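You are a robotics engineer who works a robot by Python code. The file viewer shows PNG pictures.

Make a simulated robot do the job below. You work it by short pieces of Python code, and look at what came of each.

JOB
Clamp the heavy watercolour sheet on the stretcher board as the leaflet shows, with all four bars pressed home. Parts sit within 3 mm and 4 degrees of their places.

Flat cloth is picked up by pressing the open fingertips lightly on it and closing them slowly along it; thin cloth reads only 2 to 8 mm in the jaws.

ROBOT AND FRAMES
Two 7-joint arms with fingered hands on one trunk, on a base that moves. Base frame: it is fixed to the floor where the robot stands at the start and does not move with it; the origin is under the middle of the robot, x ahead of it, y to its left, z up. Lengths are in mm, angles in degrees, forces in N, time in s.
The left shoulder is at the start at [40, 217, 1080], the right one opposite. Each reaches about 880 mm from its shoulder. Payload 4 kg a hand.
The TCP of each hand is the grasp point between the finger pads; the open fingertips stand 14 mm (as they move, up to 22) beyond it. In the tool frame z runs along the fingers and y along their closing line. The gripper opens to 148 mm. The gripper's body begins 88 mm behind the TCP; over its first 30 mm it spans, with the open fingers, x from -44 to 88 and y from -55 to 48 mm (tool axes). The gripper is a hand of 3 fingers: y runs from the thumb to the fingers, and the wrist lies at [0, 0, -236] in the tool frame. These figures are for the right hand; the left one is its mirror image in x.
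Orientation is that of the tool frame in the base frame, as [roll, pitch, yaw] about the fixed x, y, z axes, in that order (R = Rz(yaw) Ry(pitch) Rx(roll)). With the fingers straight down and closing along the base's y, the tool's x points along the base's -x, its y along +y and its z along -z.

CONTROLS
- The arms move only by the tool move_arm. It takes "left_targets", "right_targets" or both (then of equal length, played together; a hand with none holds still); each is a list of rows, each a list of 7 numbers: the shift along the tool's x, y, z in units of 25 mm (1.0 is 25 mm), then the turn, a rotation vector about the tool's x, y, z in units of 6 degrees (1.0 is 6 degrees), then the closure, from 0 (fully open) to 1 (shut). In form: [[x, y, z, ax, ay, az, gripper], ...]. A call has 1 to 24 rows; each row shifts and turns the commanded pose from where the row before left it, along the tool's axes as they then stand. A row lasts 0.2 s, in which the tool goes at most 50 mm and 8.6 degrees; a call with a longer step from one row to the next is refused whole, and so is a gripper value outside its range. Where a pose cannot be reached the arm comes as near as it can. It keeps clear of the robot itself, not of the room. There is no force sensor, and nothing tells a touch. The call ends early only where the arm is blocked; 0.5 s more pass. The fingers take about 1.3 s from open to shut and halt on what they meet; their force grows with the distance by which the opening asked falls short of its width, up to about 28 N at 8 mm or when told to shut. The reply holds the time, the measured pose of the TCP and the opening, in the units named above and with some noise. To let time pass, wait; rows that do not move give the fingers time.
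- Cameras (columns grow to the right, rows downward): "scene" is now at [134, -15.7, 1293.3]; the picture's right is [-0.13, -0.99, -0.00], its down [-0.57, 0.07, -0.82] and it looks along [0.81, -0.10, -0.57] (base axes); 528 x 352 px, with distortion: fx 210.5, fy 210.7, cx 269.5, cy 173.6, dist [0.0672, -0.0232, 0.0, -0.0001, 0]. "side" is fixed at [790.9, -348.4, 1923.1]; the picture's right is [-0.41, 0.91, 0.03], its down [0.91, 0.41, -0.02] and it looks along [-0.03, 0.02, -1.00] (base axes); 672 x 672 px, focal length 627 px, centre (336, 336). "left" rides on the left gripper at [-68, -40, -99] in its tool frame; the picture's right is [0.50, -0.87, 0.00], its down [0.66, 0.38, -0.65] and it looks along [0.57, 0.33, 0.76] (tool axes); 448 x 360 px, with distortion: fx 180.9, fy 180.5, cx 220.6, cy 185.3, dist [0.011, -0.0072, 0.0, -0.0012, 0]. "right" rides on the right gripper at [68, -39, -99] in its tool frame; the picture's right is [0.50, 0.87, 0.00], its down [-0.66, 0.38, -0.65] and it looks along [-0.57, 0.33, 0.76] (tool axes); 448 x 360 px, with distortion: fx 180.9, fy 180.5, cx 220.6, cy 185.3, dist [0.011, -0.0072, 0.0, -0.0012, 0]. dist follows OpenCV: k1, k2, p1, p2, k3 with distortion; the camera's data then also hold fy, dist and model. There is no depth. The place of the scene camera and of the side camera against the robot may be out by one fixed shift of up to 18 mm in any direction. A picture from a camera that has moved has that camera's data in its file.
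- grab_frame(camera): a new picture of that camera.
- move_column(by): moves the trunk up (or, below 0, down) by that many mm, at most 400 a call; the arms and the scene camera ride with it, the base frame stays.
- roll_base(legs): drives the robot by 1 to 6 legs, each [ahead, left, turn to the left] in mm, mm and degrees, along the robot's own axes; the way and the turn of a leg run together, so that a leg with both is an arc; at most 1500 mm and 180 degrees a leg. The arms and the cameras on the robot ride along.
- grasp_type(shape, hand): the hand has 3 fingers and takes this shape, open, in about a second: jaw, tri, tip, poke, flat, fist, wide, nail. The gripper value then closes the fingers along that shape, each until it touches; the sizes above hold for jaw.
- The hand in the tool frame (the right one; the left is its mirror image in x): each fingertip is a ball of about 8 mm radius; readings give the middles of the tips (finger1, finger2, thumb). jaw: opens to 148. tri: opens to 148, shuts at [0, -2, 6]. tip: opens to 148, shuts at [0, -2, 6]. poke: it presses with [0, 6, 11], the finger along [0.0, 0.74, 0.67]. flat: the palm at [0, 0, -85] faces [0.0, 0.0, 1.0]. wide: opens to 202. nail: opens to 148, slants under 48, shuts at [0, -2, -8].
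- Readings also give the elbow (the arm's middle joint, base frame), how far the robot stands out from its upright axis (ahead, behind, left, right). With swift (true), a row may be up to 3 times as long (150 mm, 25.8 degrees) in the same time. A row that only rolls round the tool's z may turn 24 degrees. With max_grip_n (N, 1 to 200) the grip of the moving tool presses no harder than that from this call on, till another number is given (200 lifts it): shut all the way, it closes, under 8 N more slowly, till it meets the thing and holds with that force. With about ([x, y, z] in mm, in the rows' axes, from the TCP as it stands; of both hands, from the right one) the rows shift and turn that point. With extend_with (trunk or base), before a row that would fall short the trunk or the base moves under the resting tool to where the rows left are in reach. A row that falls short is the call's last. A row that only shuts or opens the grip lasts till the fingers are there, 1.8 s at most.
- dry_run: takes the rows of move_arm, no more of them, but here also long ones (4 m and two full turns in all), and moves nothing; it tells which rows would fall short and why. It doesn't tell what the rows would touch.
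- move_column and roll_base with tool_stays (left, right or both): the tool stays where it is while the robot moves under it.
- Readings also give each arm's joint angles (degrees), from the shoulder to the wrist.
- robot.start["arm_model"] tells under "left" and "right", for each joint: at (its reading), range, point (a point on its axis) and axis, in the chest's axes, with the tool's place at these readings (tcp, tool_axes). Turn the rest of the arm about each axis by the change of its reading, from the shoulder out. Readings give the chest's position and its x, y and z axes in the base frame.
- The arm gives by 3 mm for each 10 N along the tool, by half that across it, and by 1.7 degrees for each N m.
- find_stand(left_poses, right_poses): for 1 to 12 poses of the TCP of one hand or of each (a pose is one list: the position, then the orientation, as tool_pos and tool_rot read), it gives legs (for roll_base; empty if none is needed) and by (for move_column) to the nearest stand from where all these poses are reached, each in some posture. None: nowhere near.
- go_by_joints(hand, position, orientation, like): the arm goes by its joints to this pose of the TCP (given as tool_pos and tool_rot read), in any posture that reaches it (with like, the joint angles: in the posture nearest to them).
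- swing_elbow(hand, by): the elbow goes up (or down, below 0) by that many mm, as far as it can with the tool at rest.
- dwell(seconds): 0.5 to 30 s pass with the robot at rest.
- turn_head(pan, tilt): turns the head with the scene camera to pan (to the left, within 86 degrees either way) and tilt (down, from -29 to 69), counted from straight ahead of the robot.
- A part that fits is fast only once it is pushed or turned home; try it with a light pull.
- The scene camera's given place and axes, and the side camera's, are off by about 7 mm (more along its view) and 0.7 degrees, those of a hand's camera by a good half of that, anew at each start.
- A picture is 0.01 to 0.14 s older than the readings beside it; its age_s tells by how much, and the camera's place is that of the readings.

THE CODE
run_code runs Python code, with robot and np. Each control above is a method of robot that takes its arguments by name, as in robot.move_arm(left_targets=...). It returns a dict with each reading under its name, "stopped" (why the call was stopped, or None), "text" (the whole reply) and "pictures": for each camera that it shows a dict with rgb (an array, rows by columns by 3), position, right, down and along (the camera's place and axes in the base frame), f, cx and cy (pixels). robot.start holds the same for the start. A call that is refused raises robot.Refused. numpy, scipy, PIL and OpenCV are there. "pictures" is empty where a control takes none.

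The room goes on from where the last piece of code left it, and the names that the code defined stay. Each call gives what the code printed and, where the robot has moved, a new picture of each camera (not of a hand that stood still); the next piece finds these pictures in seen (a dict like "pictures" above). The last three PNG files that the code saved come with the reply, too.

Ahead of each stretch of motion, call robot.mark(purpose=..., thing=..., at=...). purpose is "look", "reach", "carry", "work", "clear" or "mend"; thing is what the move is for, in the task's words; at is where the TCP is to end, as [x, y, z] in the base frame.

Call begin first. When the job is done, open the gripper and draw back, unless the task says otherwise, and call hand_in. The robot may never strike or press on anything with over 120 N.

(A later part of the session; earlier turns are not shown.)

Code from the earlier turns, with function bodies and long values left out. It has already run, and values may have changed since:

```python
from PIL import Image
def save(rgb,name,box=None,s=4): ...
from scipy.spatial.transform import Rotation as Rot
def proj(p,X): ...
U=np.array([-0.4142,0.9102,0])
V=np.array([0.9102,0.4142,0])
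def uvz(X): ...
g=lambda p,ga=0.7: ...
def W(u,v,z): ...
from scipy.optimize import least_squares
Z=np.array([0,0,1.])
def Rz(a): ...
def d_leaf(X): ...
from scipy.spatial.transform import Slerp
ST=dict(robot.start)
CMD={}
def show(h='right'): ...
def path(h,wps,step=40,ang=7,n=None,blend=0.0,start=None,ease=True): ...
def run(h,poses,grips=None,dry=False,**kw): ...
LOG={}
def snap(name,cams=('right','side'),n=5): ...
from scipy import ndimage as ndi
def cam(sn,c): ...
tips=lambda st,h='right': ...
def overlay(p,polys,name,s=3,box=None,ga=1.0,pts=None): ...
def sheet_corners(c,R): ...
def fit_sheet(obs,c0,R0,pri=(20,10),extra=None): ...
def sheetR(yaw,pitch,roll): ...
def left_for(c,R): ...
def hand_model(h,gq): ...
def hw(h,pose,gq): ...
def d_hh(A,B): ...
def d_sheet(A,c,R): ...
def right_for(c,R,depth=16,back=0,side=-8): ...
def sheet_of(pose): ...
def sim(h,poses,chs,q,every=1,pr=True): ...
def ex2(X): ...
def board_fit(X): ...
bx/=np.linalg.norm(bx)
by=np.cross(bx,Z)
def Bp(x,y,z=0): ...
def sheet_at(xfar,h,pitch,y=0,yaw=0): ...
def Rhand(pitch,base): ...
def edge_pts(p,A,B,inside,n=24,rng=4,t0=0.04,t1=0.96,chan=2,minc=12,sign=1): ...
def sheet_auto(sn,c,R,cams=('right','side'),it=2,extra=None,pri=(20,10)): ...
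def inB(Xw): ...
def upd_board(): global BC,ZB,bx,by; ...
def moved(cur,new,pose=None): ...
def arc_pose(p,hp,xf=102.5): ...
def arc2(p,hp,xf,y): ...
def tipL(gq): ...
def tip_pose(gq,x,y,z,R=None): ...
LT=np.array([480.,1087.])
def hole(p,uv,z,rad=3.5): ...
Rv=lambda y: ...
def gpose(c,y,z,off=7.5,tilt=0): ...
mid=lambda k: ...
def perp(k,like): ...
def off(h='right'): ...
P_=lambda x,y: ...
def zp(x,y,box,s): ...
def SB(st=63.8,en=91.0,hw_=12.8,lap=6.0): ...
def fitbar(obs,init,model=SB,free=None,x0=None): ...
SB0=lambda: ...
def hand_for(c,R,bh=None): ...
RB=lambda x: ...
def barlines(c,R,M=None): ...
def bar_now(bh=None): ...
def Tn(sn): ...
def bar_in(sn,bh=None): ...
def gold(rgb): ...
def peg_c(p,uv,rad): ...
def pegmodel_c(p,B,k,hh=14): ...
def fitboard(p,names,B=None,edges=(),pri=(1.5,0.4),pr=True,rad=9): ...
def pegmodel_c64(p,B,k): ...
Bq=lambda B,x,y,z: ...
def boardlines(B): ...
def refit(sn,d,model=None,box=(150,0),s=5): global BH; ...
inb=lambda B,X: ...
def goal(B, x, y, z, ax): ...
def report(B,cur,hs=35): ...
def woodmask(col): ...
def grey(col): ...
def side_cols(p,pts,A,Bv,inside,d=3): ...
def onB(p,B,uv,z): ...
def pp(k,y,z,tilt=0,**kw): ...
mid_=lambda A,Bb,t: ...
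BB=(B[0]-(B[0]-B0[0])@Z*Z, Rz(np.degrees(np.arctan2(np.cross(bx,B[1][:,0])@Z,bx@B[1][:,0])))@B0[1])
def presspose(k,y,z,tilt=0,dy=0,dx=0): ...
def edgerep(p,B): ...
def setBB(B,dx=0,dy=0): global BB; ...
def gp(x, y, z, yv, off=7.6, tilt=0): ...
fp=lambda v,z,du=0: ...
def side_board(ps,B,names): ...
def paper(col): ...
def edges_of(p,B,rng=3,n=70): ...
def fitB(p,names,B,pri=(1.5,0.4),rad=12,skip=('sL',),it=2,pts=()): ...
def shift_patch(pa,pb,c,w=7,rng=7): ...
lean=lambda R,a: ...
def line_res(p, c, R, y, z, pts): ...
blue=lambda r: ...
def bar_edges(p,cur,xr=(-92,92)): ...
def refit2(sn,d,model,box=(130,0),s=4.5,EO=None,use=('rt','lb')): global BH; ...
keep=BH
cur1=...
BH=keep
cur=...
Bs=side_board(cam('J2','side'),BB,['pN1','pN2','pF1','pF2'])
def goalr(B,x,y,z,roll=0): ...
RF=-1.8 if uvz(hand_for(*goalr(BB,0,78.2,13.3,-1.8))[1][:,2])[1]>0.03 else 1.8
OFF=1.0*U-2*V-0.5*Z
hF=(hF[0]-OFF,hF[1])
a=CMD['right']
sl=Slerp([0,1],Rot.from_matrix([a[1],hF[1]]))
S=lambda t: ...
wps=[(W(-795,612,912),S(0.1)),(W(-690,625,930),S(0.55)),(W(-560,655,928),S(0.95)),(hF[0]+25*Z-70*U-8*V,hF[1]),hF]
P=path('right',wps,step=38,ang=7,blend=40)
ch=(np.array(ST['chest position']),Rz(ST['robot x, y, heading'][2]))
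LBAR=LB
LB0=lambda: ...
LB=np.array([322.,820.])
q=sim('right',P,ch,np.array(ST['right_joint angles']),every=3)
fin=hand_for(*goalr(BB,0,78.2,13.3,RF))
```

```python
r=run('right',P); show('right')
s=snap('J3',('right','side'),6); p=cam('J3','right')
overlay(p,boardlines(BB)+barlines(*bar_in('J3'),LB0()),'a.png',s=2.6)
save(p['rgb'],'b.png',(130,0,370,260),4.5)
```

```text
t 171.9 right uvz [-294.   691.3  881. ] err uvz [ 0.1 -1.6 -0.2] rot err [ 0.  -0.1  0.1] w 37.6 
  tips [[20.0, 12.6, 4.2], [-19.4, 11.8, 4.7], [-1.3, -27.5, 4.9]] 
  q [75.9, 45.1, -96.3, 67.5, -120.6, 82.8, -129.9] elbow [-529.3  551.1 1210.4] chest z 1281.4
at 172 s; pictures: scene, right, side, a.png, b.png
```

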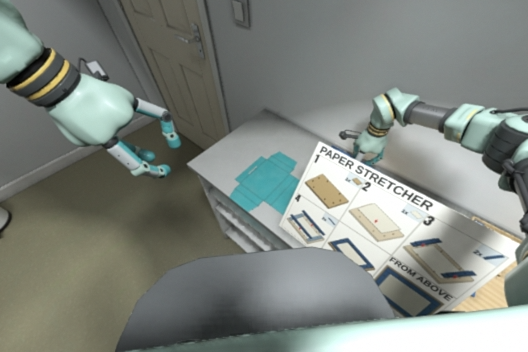

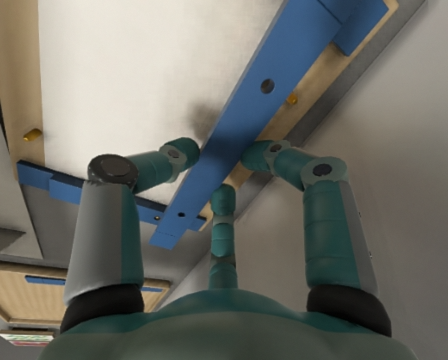

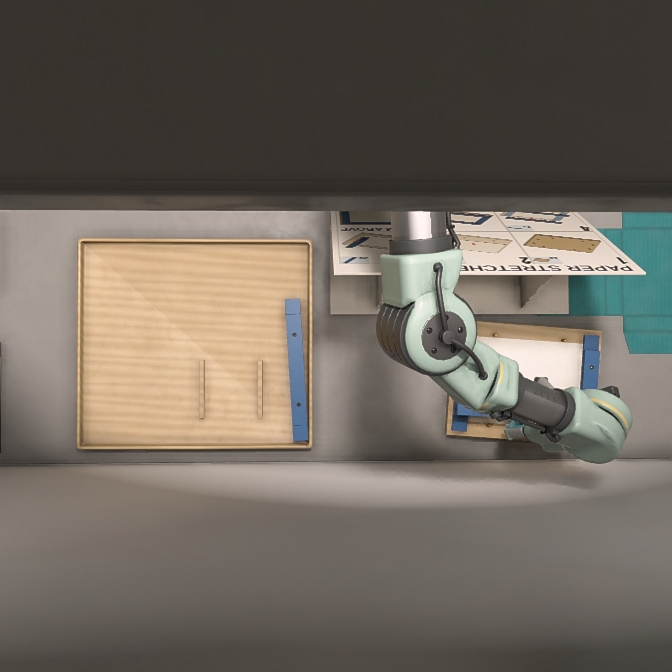

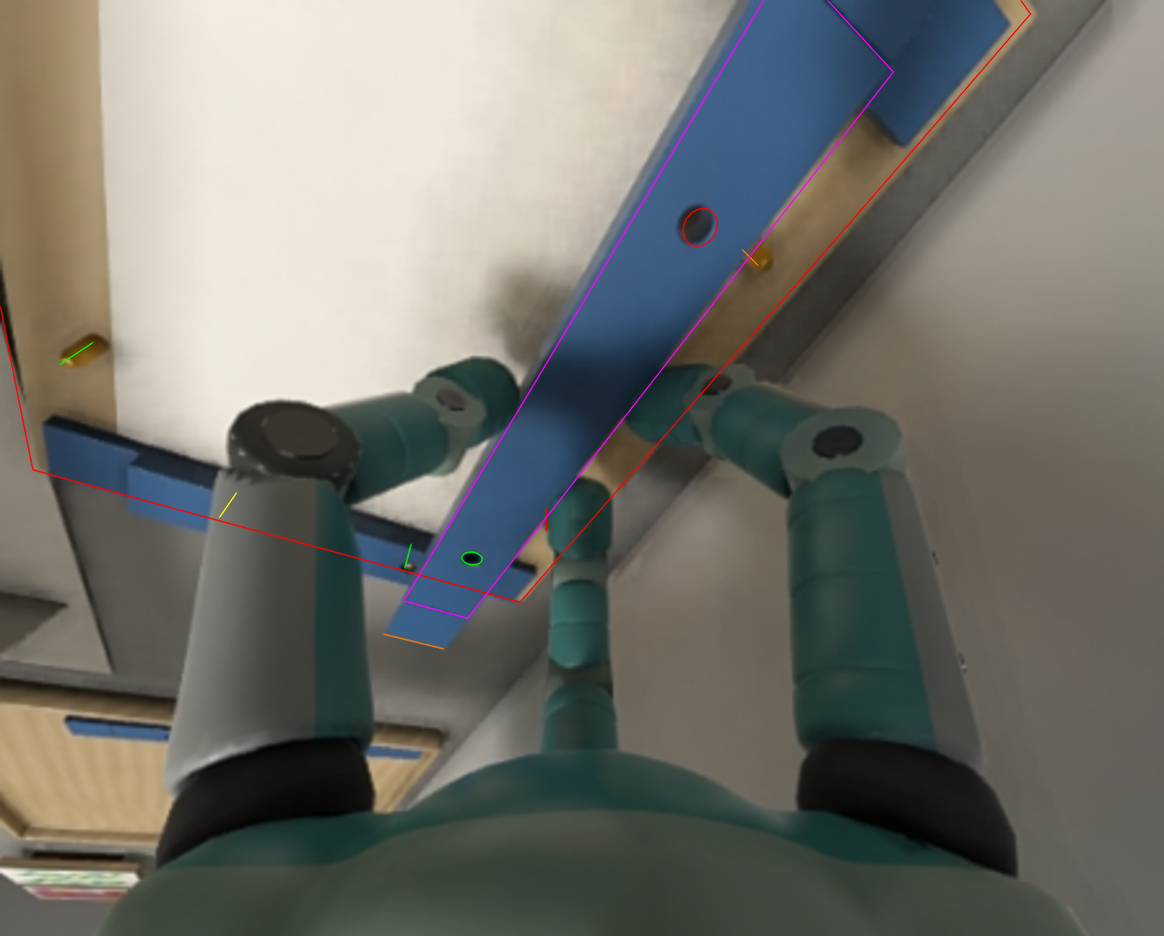

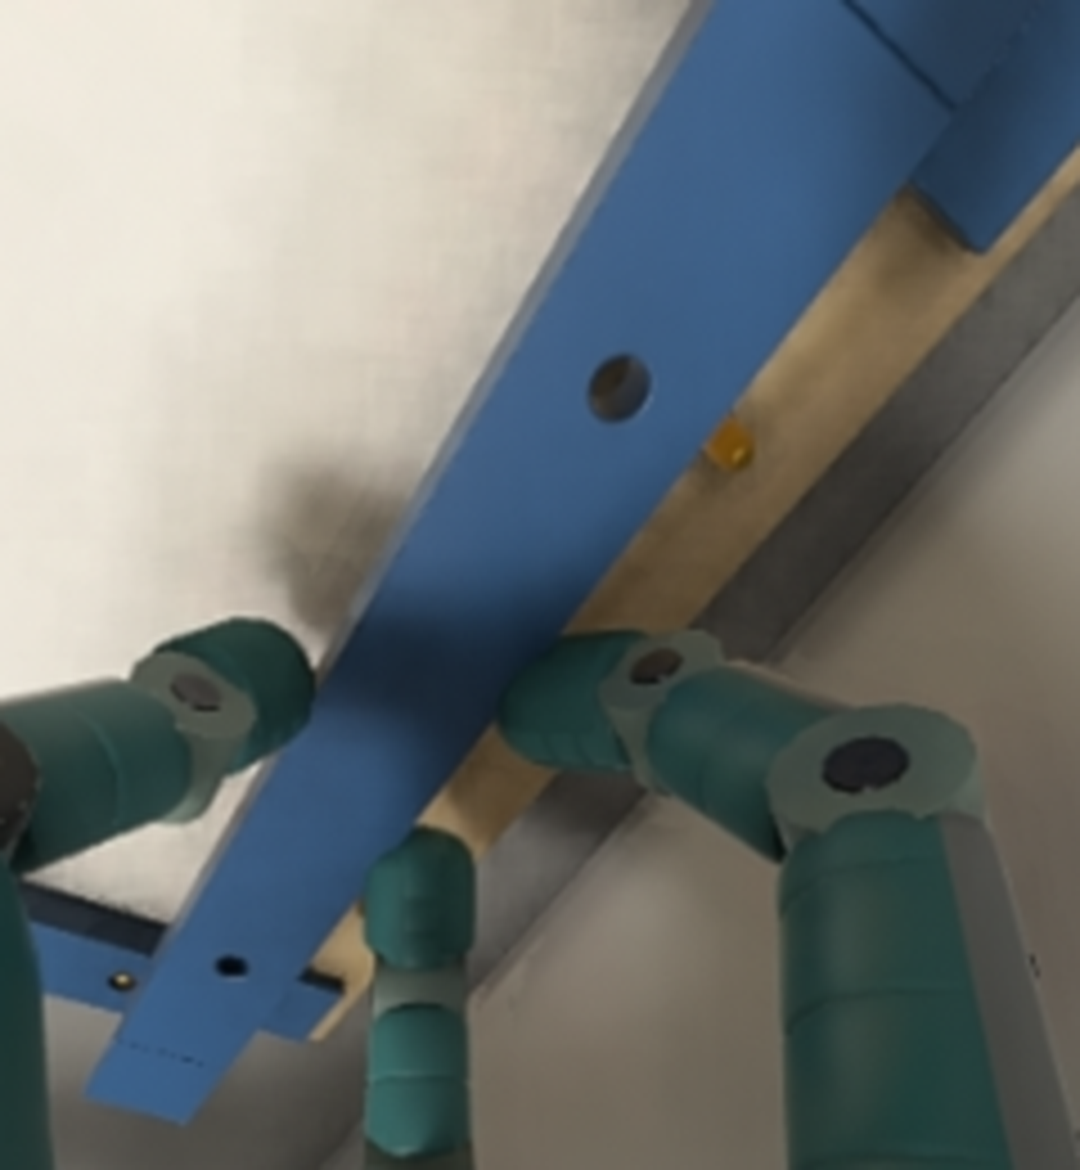

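```python
cur,E=refit2('J3',dict(hF=(619,388),hN=(232,966),sFR=(954,108),sNL=(118,1041),eNL=(85,1096),eNR=(185,1123)),LB0)
bx_=(130,0)
pts=[((-109.25,35,13.3),zp(121,981,bx_,4.5)),((60,78.2,10.5),zp(735,447,bx_,4.5)),((96.45,90.7,7.5),zp(984,253,bx_,4.5)),((122.05,90.7,7.5),zp(1010,22,(0,0),2.6))]
B=fitB(p,['pN1'],BB,pri=(1,0.3),it=3,rad=12,skip=('sL','bL','sR','bR','bN'),pts=pts); edgerep(p,B); report(B,cur,60)
shortlines=lambda B:barlines(*goal(B,109.25,0,13.3,(0,1,0)))+barlines(*goal(B,-109.25,0,13.3,(0,1,0)))
overlay(p,boardlines(B)+shortlines(B)+barlines(*cur,LB0()),'a.png',s=3.2,box=(0,0,420,270))
```

```text
edges {'rt': 23, 'lb': 30} rms 0.55 in tool [ 0.2 -6.5  3.9] rot in tool [-0.8 -0.2 -0.1] moved by edges [ 0.1  0.1 -0.3 -1.7  0.1 -0.1]
board at [2.6 2.6 0.2] yaw 1.04 edges {'bF': 47, 'sN': 25} rms 0.57 pt res [ 0.2 -0.3  0.5  0.   0.3  0.7 -0.4 -0.2  0.1  0.2]
   bF 48 offset 99.69 slope 0.04 range -126.0 126.0 mean 99.7 sd 0.83
   bN 14 offset -99.28 slope 0.36 range -126.0 -78.0 mean -99.93 sd 0.08
   sN 25 offset -74.58 slope -0.23 range -97.0 22.0 mean -74.43 sd 0.07
holes (bottom) on the board [[-60.58, 47.9, 26.62], [59.42, 46.56, 26.44]] bar up [ 0.  -0.1  1. ]
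at 172 s; pictures: a.png
```

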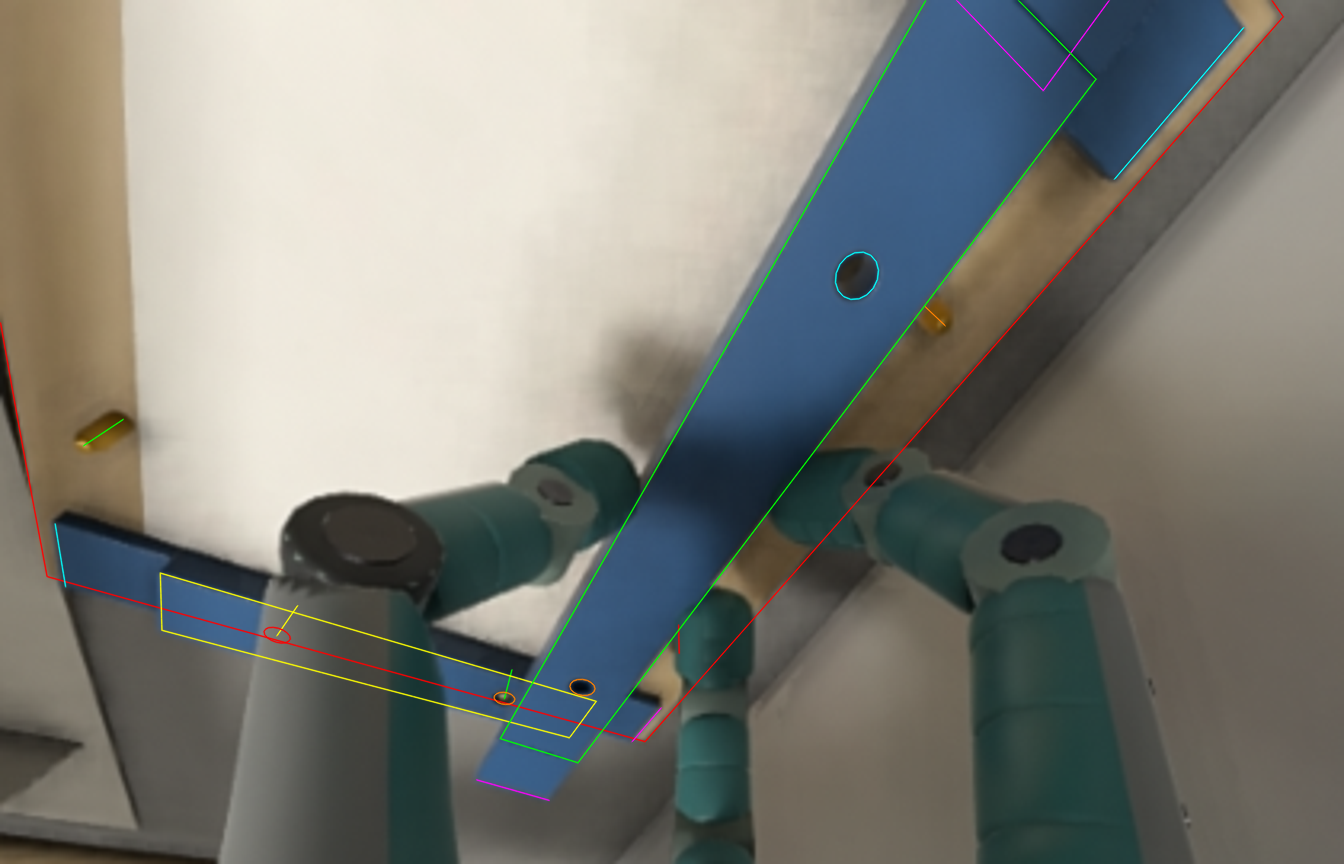

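```python
tiles=[]
for sn in ('J1','J2','J3'):
    im=LOG[sn]['right']['rgb']; tiles.append(np.array(Image.fromarray(im.astype(np.uint8)).crop((235,20,300,105)).resize((520,680),Image.BICUBIC)))
    pj=cam(sn,'right'); T=Tn(sn); c_,R_=T[0]+T[1]@BH[0],T[1]@BH[1]
    ys=np.arange(4,22,0.5); prof=np.mean([[ndi.map_coordinates(im[...,k],proj(pj,c_+np.c_[np.full(len(ys),x),ys,0*ys]@R_.T).T[::-1],order=3) for k in (0,2)] for x in range(66,90,2)],0)
    print(sn); print(' R',prof[0].round().astype(int)[10:30]); print(' B',prof[1].round().astype(int)[10:30])
print(ys[10:30])
Image.fromarray(np.hstack(tiles)).save('a.png')
```

```text
J1
 R [ 75  76  77  77  78  79  79  81  85  81  79  81  69  69 122 156 158 160 164 153]
 B [149 151 152 153 155 156 157 157 153 127  99  86  68  59  97 118 115 116 119 111]
J2
 R [ 79  79  80  81  84  85  92 105 109 113 137 158 146 149 152 156 160 164 166 153]
 B [155 156 157 158 156 143 125 117 110 104 110 115 100 102 105 108 111 113 115 106]
J3
 R [ 65  65  66  66  66  67  69  77 100 112 113 126 170 170 170 170 170 172 174 161]
 B [136 136 136 137 137 137 134 128 131 129 123 127 160 154 152 152 152 154 155 143]
[ 9.   9.5 10.  10.5 11.  11.5 12.  12.5 13.  13.5 14.  14.5 15.  15.5 16.  16.5 17.  17.5 18.  18.5]
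at 172 s; pictures: a.png
```

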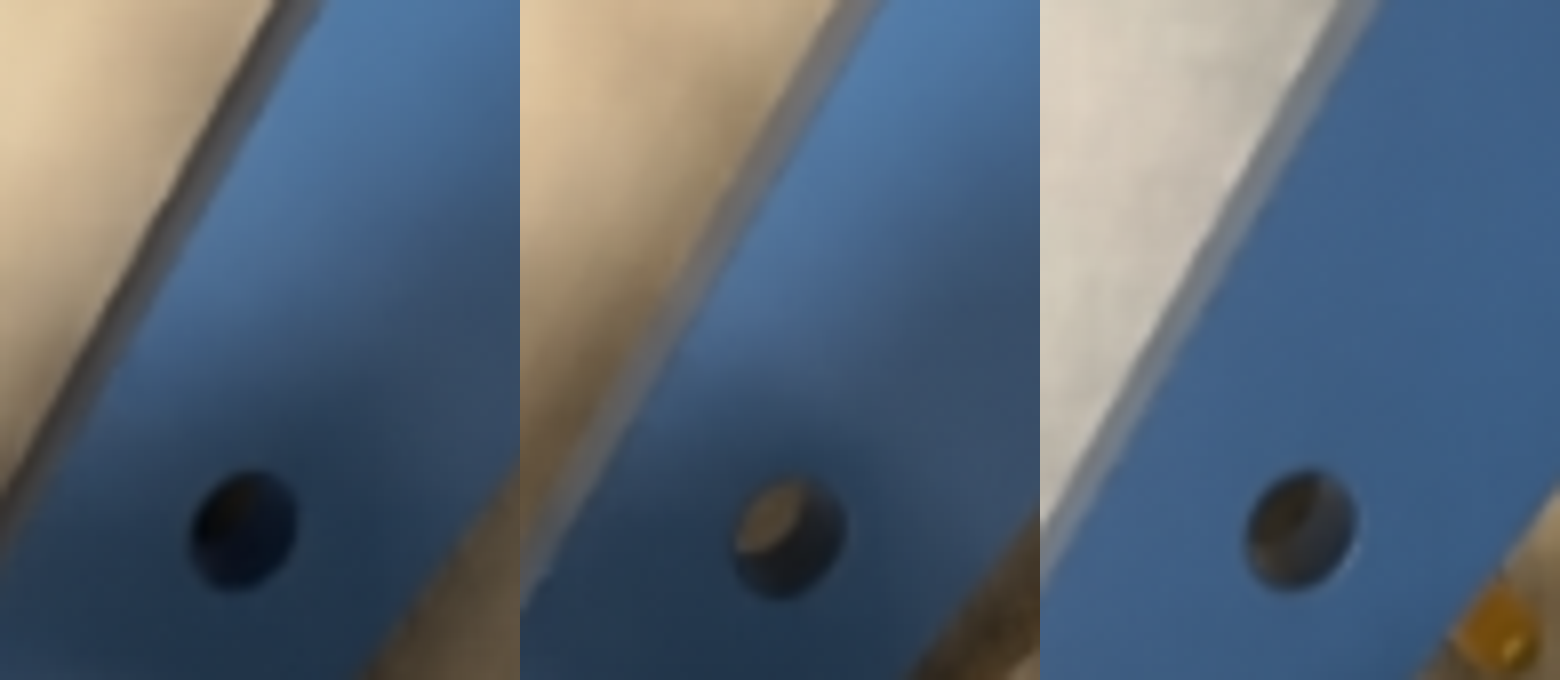

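```python
BH=(BH[0],BH[1]@Rot.from_euler('x',0.7,degrees=True).as_matrix()); print(np.degrees(Rot.from_matrix(BH[1]@np.diag([1.,-1,-1])).as_rotvec()))
cur=bar_in('J3'); RF=-3.0
a=moved(cur,goalr(B,0,78.2-0.4,28.5,RF)); print(uvz(a[0]),uvz(a[0]-236*a[1][:,2]))
P=path('right',[(a[0]+3*Z-6*by,a[1]),a],n=5)
r=run('right',P); show('right')
s=snap('J4',('right','side'),6); p=cam('J4','right')
overlay(p,boardlines(B)+shortlines(B)+barlines(*bar_in('J4'),LB0()),'a.png',s=3.2,box=(0,0,420,270))
save(p['rgb'],'b.png',(130,0,370,260),4.5)
```

```text
[-0.1 -0.2 -0.1]
[-296.1  724.4  871.2] [-296.3  711.1 1106.9]
t 174.2 right uvz [-294.5  722.5  872.3] err uvz [ 1.6 -1.9  1.1] rot err [-0.1 -0.2 -0. ] w 37.6 
  tips [[20.0, 12.6, 4.2], [-19.4, 11.8, 4.7], [-1.3, -27.5, 4.9]] 
  q [74.8, 41.5, -95.6, 55.0, -117.1, 81.6, -138.4] elbow [-508.1  544.5 1201.6] chest z 1281.4
at 174 s; pictures: scene, right, side, a.png, b.png
```

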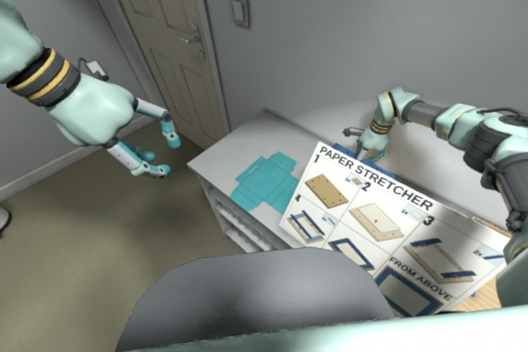

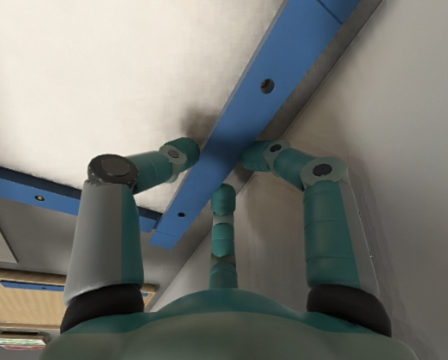

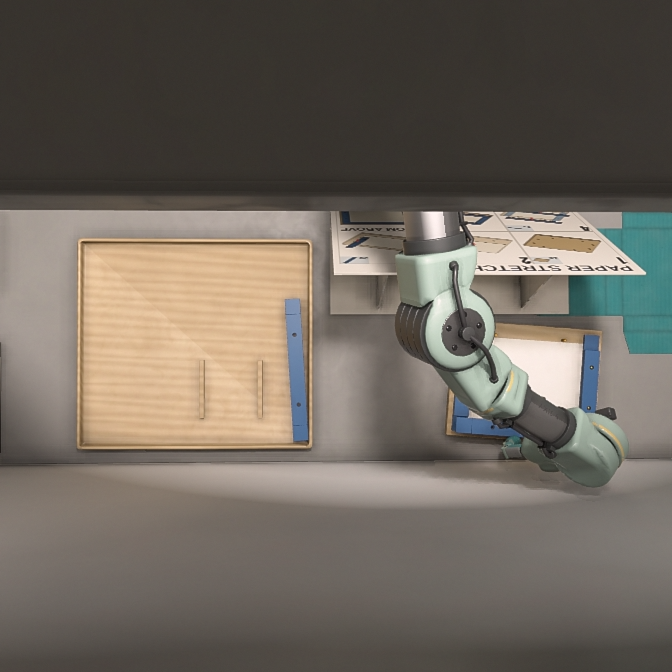

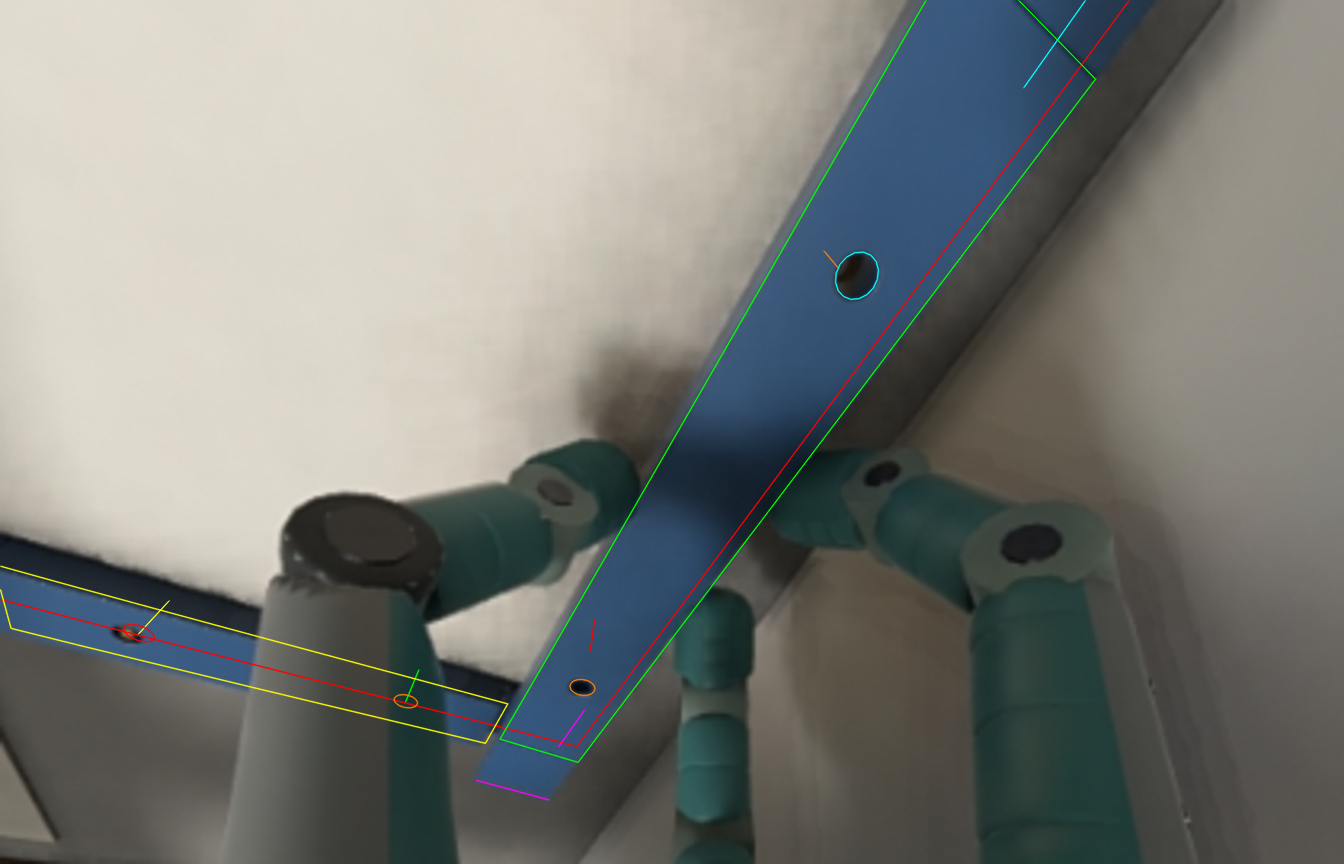

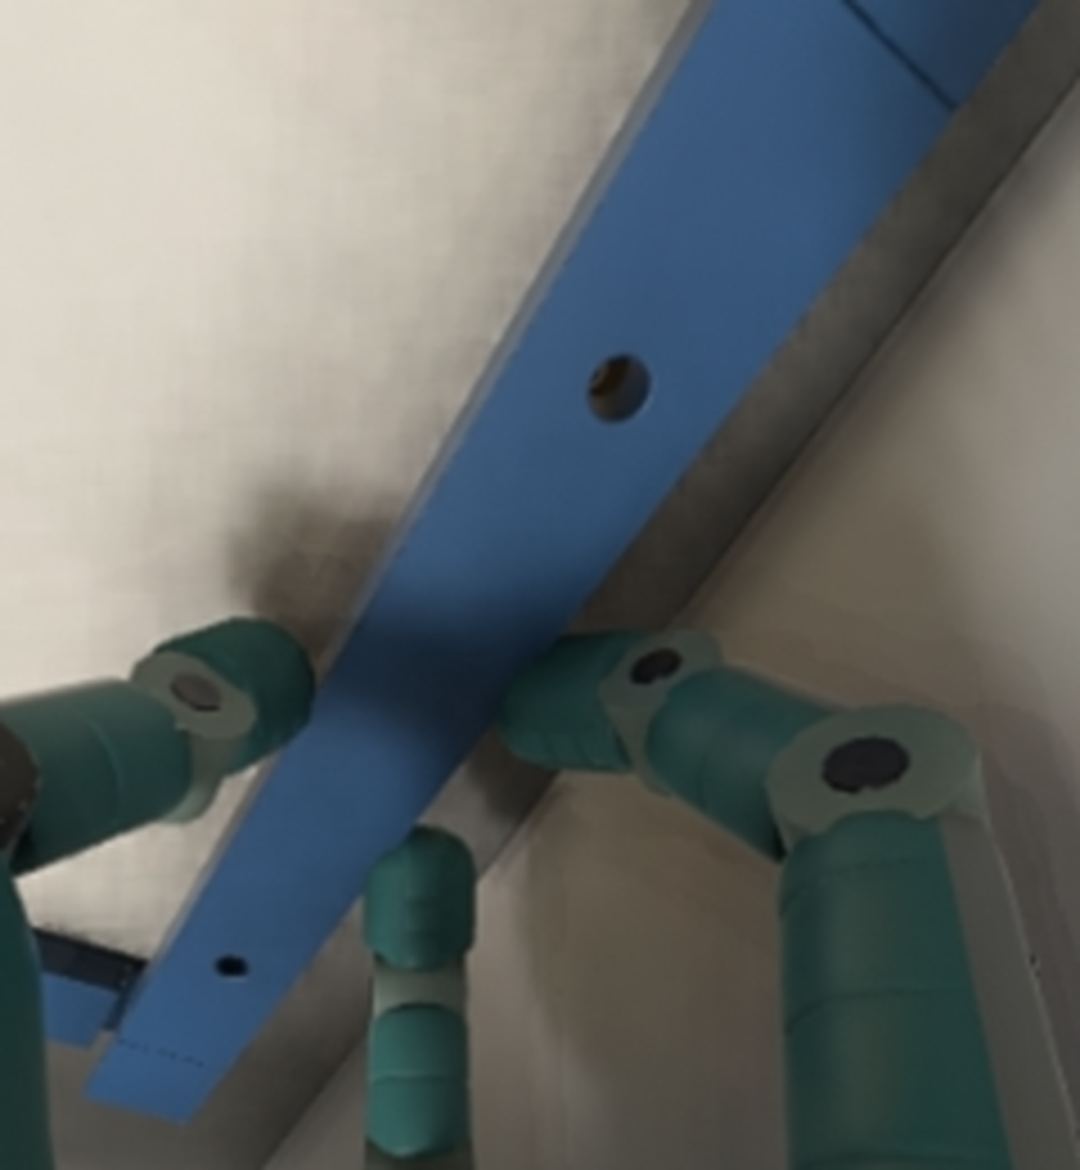

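```python
def wall_pts(p,u0=-520,u1=-150):
    out=[]; im=p['rgb'].mean(2)
    for u in np.linspace(u0,u1,75):
        vs=np.arange(768,784,0.25); q=proj(p,[W(u,v,819) for v in vs])
        if q.min()<3 or q[:,0].max()>444 or q[:,1].max()>356: continue
        pr=ndi.gaussian_filter1d(ndi.map_coordinates(im,q.T[::-1],order=3),2); d2=pr[:-12]+pr[12:]-2*pr[6:-6]; i=np.argmax(d2)
        col=p['rgb'][np.round(q[:,1]).astype(int),np.round(q[:,0]).astype(int)]
        if d2[i]>4 and 0<i<len(d2)-1 and np.all(col[:,0]>0.97*col[:,1]) and np.all(col[:,0]>0.95*col[:,2]): out.append(q[i+6])
    return np.array(out)
p3=cam('J3','right'); w3=wall_pts(p3); Q3=onB(p3,B,w3,-19.4); co=np.polyfit(Q3[:,0],Q3[:,1],1); print(len(w3),co,Q3[:,0].min(),Q3[:,0].max(),np.std(Q3[:,1]-np.polyval(co,Q3[:,0])))
w4=wall_pts(p); Q4=onB(p,B,w4,-19.4); print(np.c_[Q4[:,0],Q4[:,1]-np.polyval(co,Q4[:,0])].round(1).tolist())
a1=np.array(Image.fromarray(p['rgb'].astype(np.uint8)).crop((22,180,58,216)).resize((576,576),Image.BICUBIC))
a2=np.array(Image.fromarray(g(p,0.6).astype(np.uint8) if not isinstance(g(p,0.6),dict) else g(p,0.6)['rgb'].astype(np.uint8)).crop((249,68,285,104)).resize((576,576),Image.BICUBIC))
Image.fromarray(np.hstack([a1,a2])).save('a.png')
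report(B,bar_in('J4'),60)
```

```text
41 [ -0.1 135.7] -219.47421116666848 137.72259319195163 1.0434615976066683
[[-219.5, -1.3], [-214.6, -1.5], [-209.6, -1.3], [-204.7, -1.3], [-199.8, -1.5], [-194.8, -1.3], [-189.8, -1.1], [-184.9, -1.3], [-180.0, -1.3], [-175.0, -1.1], [-170.0, -1.1], [-165.1, -1.3], [-160.1, -0.8], [-155.2, -0.9], [-41.1, -0.5], [-36.2, -0.5], [-31.2, -0.7], [-26.3, -1.0], [-21.3, -1.0], [-16.4, -1.3], [33.3, -0.6], [38.3, -0.6], [43.2, -0.6], [48.2, -0.6], [53.2, -0.6], [58.1, -0.6], [63.1, -0.6], [68.1, -0.6], [73.1, -0.4], [78.0, -0.4], [83.0, -0.4], [88.0, -0.6], [92.9, -0.4], [97.9, -0.6], [102.9, -0.6], [107.8, -0.6], [112.8, -0.7], [117.8, -0.4], [122.8, -0.7]]
holes (bottom) on the board [[-58.26, 77.44, 17.3], [61.74, 76.98, 17.27]] bar up [ 0.  -0.1  1. ]
at 174 s; pictures: a.png
```

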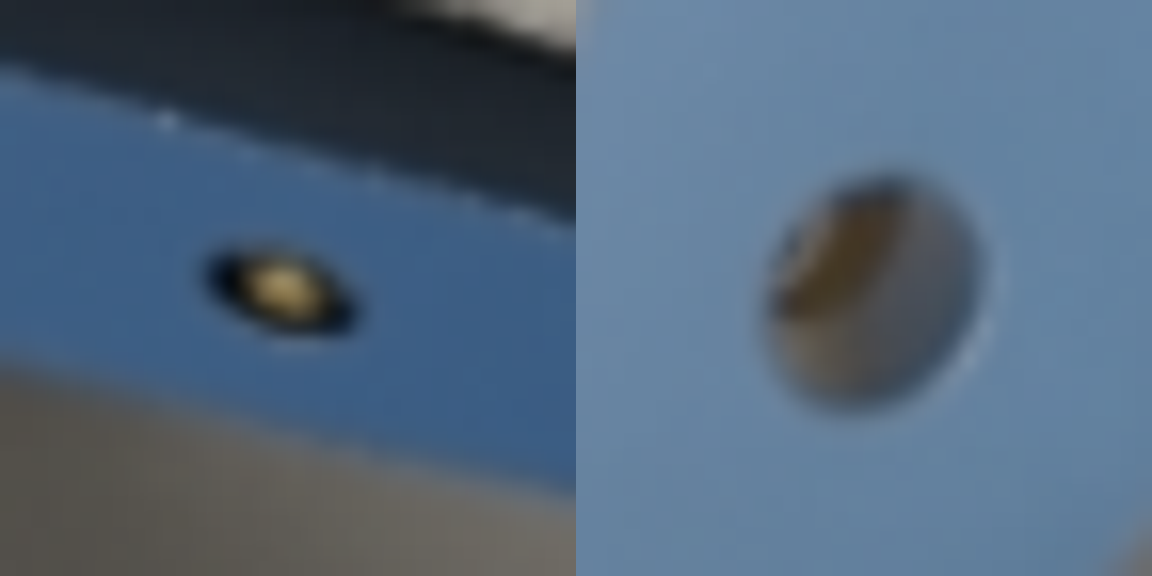

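```python
res=Q3[:,1]-np.polyval(co,Q3[:,0]); ok=np.abs(res-np.median(res))<0.8; co=np.polyfit(Q3[ok,0],Q3[ok,1],1); print(ok.sum(),co[0]*57.3,co[1],np.std(Q3[ok,1]-np.polyval(co,Q3[ok,0])))
def redge(p,B,x,sgn,y0=-60,y1=60):
    A,Bv=Bq(B,x,y0,13.3),Bq(B,x,y1,13.3); pts=edge_pts(p,A,Bv,Bq(B,-109.25,0,13.3),n=30,rng=2.5,chan=(2 if sgn>0 else blue),minc=6)
    i,o=side_cols(p,pts,A,Bv,Bq(B,-109.25,0,13.3),2); return pts[(i[:,2]>1.25*i[:,1])&((o[:,2]>o[:,1]) if sgn>0 else (o[:,0]>0.95*o[:,1]))]
RE={}
for x,sg in ((-96.45,1),(-122.05,-1)):
    e3=redge(p3,B,x,sg); Q=onB(p3,B,e3,13.3); RE[sg]=np.median(Q[:,0]); print(x,len(e3),Q[:,0].mean().round(2),Q[:,0].std().round(2),Q[:,1].min(),Q[:,1].max())
def fitF(p,B,pts,tip=None):
    for it in range(2):
        w=wall_pts(p); e={sg:redge(p,B,x,sg) for x,sg in ((-96.45,1),(-122.05,-1))}
        def un(x): return B[0]+x[0]*bx+x[1]*by+x[2]*Z, Rot.from_rotvec(np.radians(x[3]*bx+x[4]*by+x[5]*Z)).as_matrix()@B[1]
        def f(x):
            b=un(x); Q=onB(p,b,w,-19.4); out=[(proj(p,Bq(b,*X_))[0]-uv)/sd for X_,uv,sd in pts]+[(Q[:,1]-np.polyval(co,Q[:,0]))/1.0]
            out+=[(onB(p,b,e[sg],13.3)[:,0]-RE[sg])/2.5 for sg in e]
            return np.concatenate(out+[x[:2]/4,[x[2]/0.8],x[3:5]/0.12,[x[5]/0.2]])
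        s_=least_squares(f,np.zeros(6),loss='soft_l1'); Bn=un(s_.x)
    print('shift',s_.x.round(2),'res',s_.fun[:2*len(pts)].round(1),'rms',np.sqrt(np.mean(s_.fun**2)).round(2)); return Bn
ptsF=[((-109.25,-35,13.3),zp(281,290,(22,180),16),0.3),((60,78.2,12.5),zp(803-576,252,(249,68),16),0.8)]
B4=fitF(p,B,ptsF); report(B4,bar_in('J4'),60)
B4b=fitF(p,B,ptsF[:1]); report(B4b,bar_in('J4'),60)
```

```text
39 -4.271961646522792 135.3552266042067 0.17673954839833594
-96.45 13 -96.55 0.37 -55.17234302222304 54.99861980675699
-122.05 9 -122.46 0.4 -55.26406213649722 36.21554512935509
shift [ 0.8 -1.5  1.7 -0.  -0.1 -0. ] res [ 0.5  0.2 -2.8 -3. ] rms 0.56
holes (bottom) on the board [[-58.99, 78.94, 15.51], [61.01, 78.43, 15.67]] bar up [-0.  -0.1  1. ]
shift [ 0.9 -1.6  1.8 -0.  -0.1  0. ] res [0.2 0. ] rms 0.31
holes (bottom) on the board [[-59.2, 79.05, 15.42], [60.79, 78.67, 15.49]] bar up [-0.  -0.1  1. ]
at 174 s; pictures: none, as the robot has not moved
```

```python
a=CMD['right']; a=(a[0]-1.0*B4[1][:,0]-0.3*B4[1][:,1],a[1])
r=run('right',[(a[0]-z*Z,a[1]) for z in (0.5,2.5,4.5,7,9.5)]); show('right')
s=snap('J5',('right','side'),6); p=cam('J5','right')
B5=fitF(p,B4,[]); report(B5,bar_in('J5'),60)
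overlay(p,shortlines(B5)+barlines(*bar_in('J5'),LB0()),'a.png',s=4.5,box=(130,0,370,260))
```

```text
t 175.5 right uvz [-295.7  723.2  860.6] err uvz [ 1.4 -0.8 -1.1] rot err [-0.1 -0.2 -0. ] w 37.6 
  tips [[20.0, 12.6, 4.2], [-19.4, 11.8, 4.7], [-1.3, -27.5, 4.9]] 
  q [73.7, 41.1, -95.3, 54.0, -116.8, 80.5, -138.5] elbow [-505.   543.9 1198.5] chest z 1281.4
shift [-1.1  0.8  0.2  0.  -0.   0.1] res [] rms 0.18
holes (bottom) on the board [[-61.15, 79.25, 6.27], [58.85, 78.93, 6.22]] bar up [ 0.  -0.1  1. ]
at 176 s; pictures: scene, right, side, a.png
```

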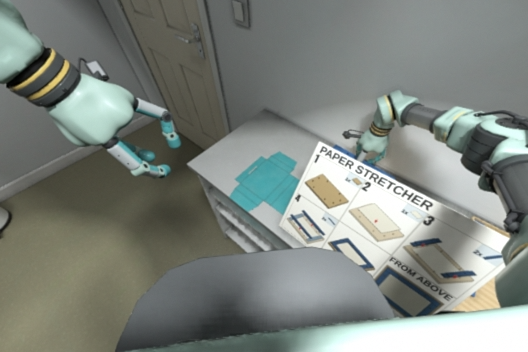

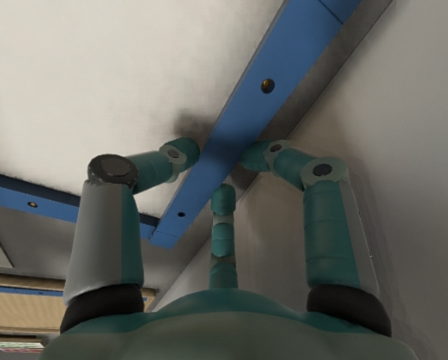

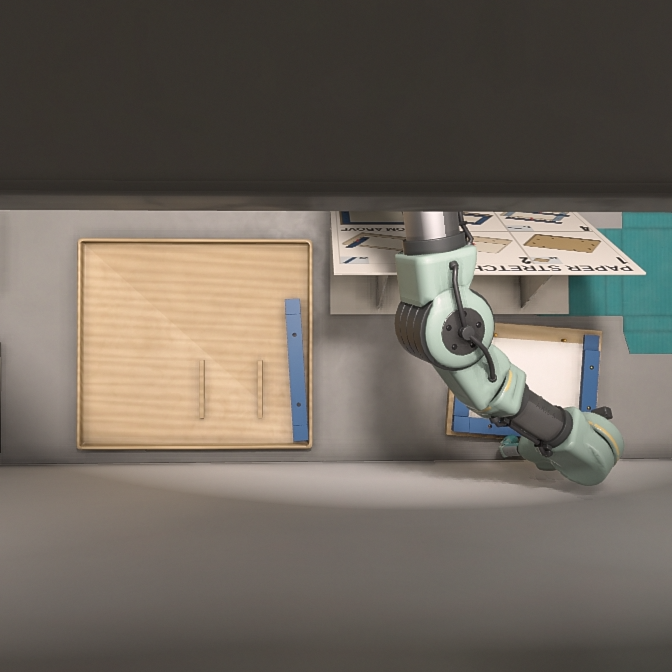

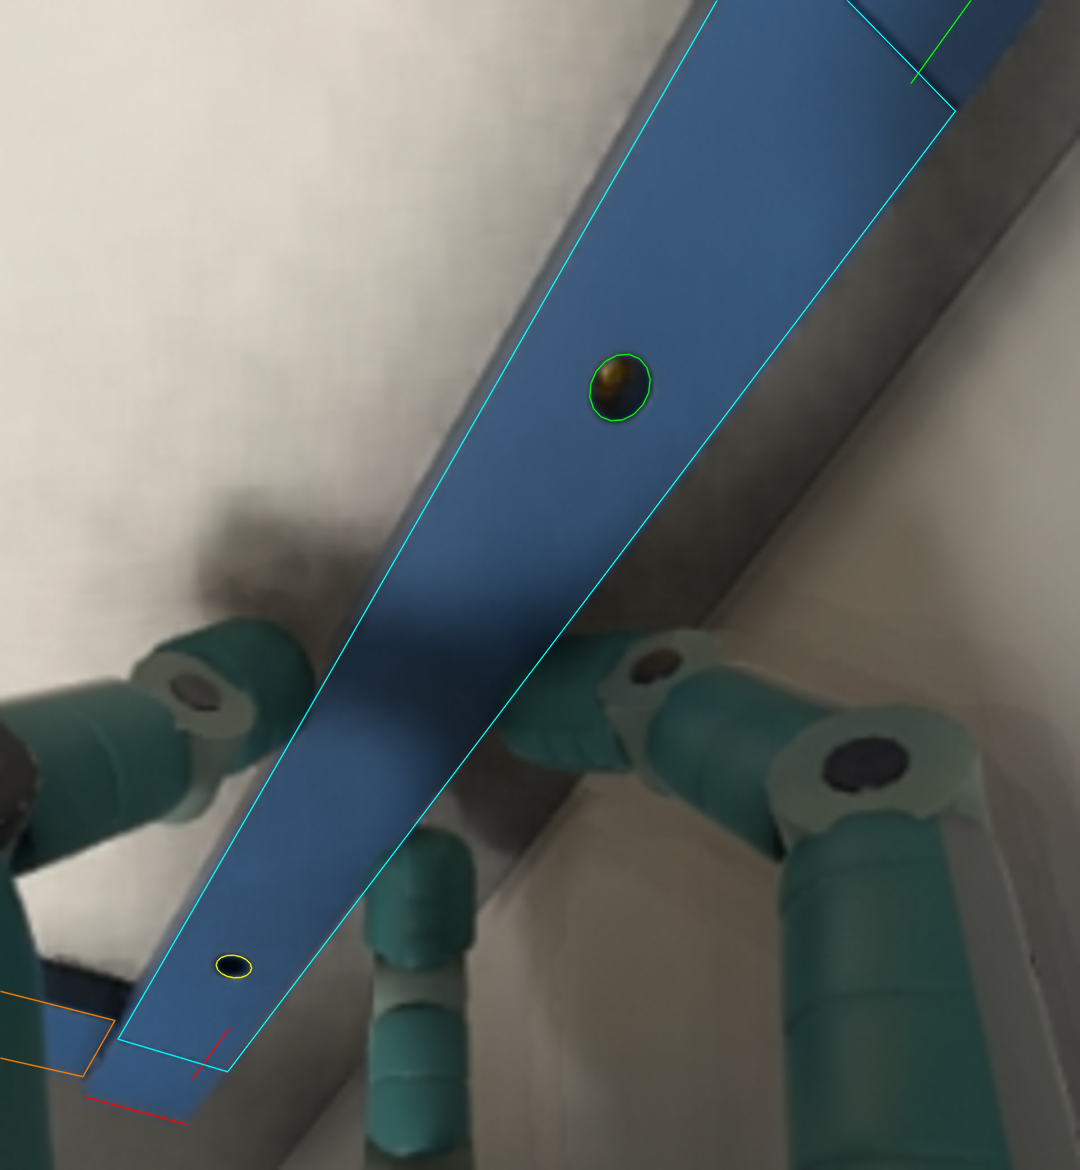

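```python
Bs=side_board(cam('J5','side'),BB,['pN2']) 
print('BB',inB(BB[0]),'B5',inB(B5[0]),'off',uvz(Tn('J5')[0]-CMD['right'][0]))
OFF=0.8*U-1.8*V-0.8*Z
yv=BB[1][:,1]; TL=7
ch=(np.array(ST['chest position']),Rz(ST['robot x, y, heading'][2]))
sim('right',[pp('pF2',yv,30,TL),pp('pF2',yv,10,TL),pp('pF1',yv,10,TL)],ch,np.array(ST['right_joint angles']))
p_,R=CMD['right']
r=run('right',[(p_-z*Z,R) for z in (2,3.8)])
robot.mark(purpose='work',thing='long bar (press it home over each peg)',at=[float(x) for x in presspose('pF2',yv,22,TL)[0]])
p_,R=CMD['right']; a=pp('pF2',yv,30,TL,dy=0.5); up=(p_+20*Z,R)
P=[(p_+0.3*Z,R),(p_+1.5*Z,R),(p_+6*Z,R),(p_+15*Z,R),mid_(up,a,0.2),mid_(up,a,0.55),mid_(up,a,0.9),a,pp('pF2',yv,28,TL,dy=0.5),pp('pF2',yv,27,TL,dy=0.5)]
r=run('right',P,[0.69,0.69,0.69,0.7,0.9,1,1,1,1,1],max_grip_n=200); show('right')
print(np.array([inb(BB,t) for t in tips(ST)]))
s=snap('J6',('right','side'),5); p=cam('J6','right')
overlay(p,boardlines(BB)+shortlines(BB)+barlines(*goal(BB,0,78.2,13.3,(1,0,0)),LB0()),'a.png',s=4.5,box=(130,0,370,260))
```

```text
side: shift [ 0.4 -0.5  0. ] res [ 0. -0.]
BB [1.1 0.5 0. ] B5 [2.4 1.9 2.1] off [ 1.4 -0.3  1.5]
   [  75.1   32.1  -96.2   45.7 -118.9   80.8 -136.8] 0.0 {'up': 120, 'fore': 122, 'hand': 213, 'wall': 77, 'elbow': [-445.0, 532.0, 1198.0]}
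   [  72.9   30.4  -95.5   41.9 -118.2   78.6 -137.9] 0.0 {'up': 107, 'fore': 107, 'hand': 212, 'wall': 77, 'elbow': [-438.0, 526.0, 1184.0]}
   [  71.2   51.8  -96.1   70.  -122.5   75.9 -128.8] 0.0 {'up': 126, 'fore': 131, 'hand': 202, 'wall': 87, 'elbow': [-571.0, 548.0, 1201.0]}
t 179.5 right uvz [-234.1  719.5  872.1] err uvz [ 1.8 -1.8  0.1] rot err [-0.  -0.1 -0.1] w 0.1 
  tips [[6.0, 3.0, 6.6], [-4.6, 3.8, 8.3], [0.1, -5.3, 5.9]] 
  q [75.7, 32.4, -96.6, 47.3, -119.3, 80.8, -135.4] elbow [-453.1  530.5 1200.5] chest z 1281.4
[[67.  80.6 27.5]
 [56.4 81.7 25.9]
 [61.1 72.3 27.2]]
at 180 s; pictures: scene, right, side, a.png
```

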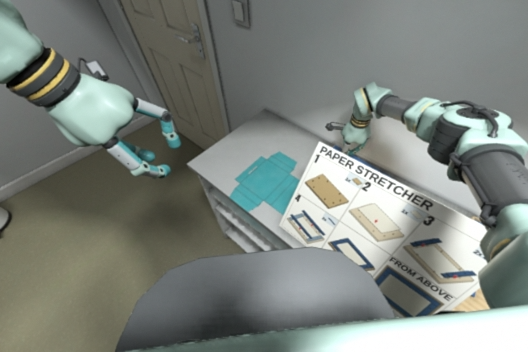

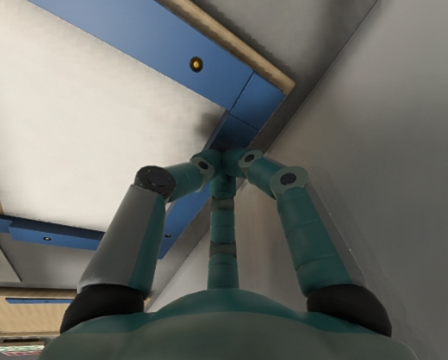

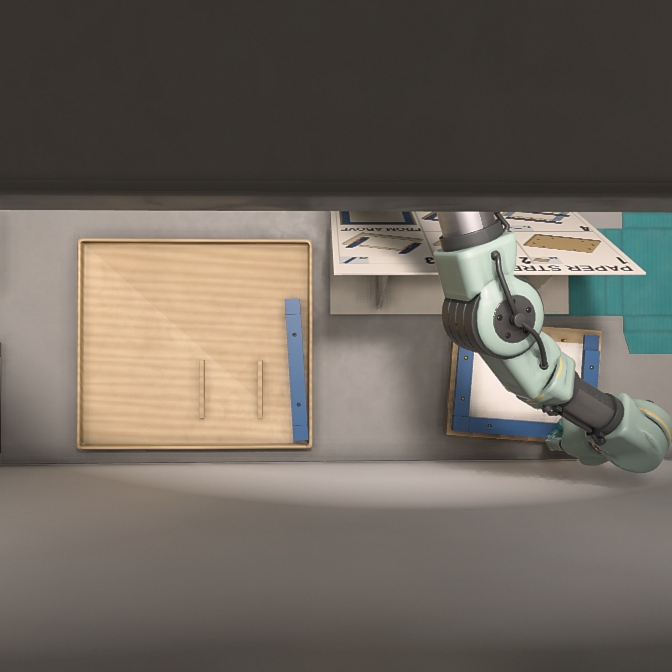

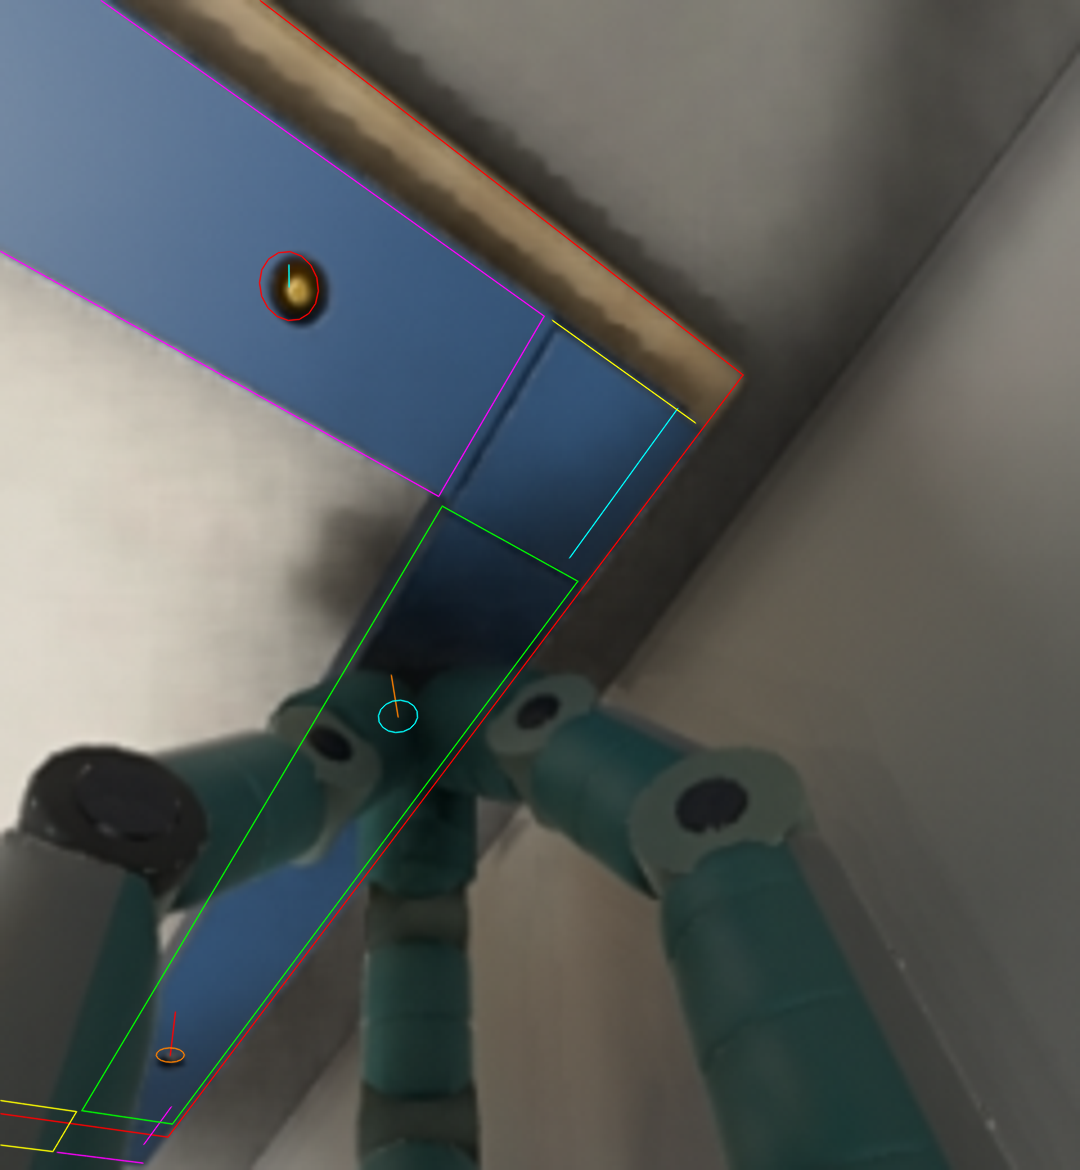

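```python
OFF=1.5*U-1.8*V-0.3*Z
r=run('right',[pp('pF2',yv,z,TL,dy=0.7) for z in (23,18,14,10,10)],1.0); show('right'); print(np.array([inb(BB,t) for t in tips(ST)]))
s=snap('J7',('right',),5); save(s['right']['rgb'],'a.png',(130,0,370,260),4.5)
a=CMD['right']
P=[(a[0]+8*Z,a[1]),(a[0]+17*Z,a[1])]+[pp('pF2',yv,z,TL,dy=0.7,dx=-d) for d,z in((16,30),(50,32),(86,32),(112,29),(120,26))]+[pp('pF1',yv,z,TL,dy=0.7) for z in(22,18,14,10,10)]
r=run('right',P,1.0); show('right'); print(np.array([inb(BB,t) for t in tips(ST)]))
s=snap('J8',('right','side'),6); p=cam('J8','right')
save(p['rgb'],'b.png',None,2.6)
```

```text
t 180.9 right uvz [-235.4  720.1  867.4] err uvz [ 1.2 -1.4 12.9] rot err [-0.4  0.2  0.2] w 0.1 
  tips [[5.3, 2.7, 6.2], [-6.1, 3.6, 6.0], [0.1, -4.8, 5.9]] 
  q [74.8, 31.3, -96.3, 44.7, -118.8, 79.7, -136.3] elbow [-444.9  532.5 1193.5] chest z 1282.0
[[65.1 81.1 23.2]
 [53.7 81.9 23.5]
 [59.9 73.6 22.5]]
t 183.4 right uvz [-356.1  713.   867.2] err uvz [ 0.1  1.  12.7] rot err [-0.3  0.2  0.2] w 0.1 
  tips [[5.3, 2.7, 6.2], [-6.1, 3.6, 6.0], [0.1, -4.8, 5.9]] 
  q [74.0, 52.5, -97.9, 71.9, -122.2, 76.5, -127.9] elbow [-577.9  551.2 1209.4] chest z 1282.1
[[-55.8  83.5  23. ]
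 [-67.2  84.4  23.3]
 [-61.   76.1  22.3]]
at 183 s; pictures: scene, right, side, a.png, b.png
```

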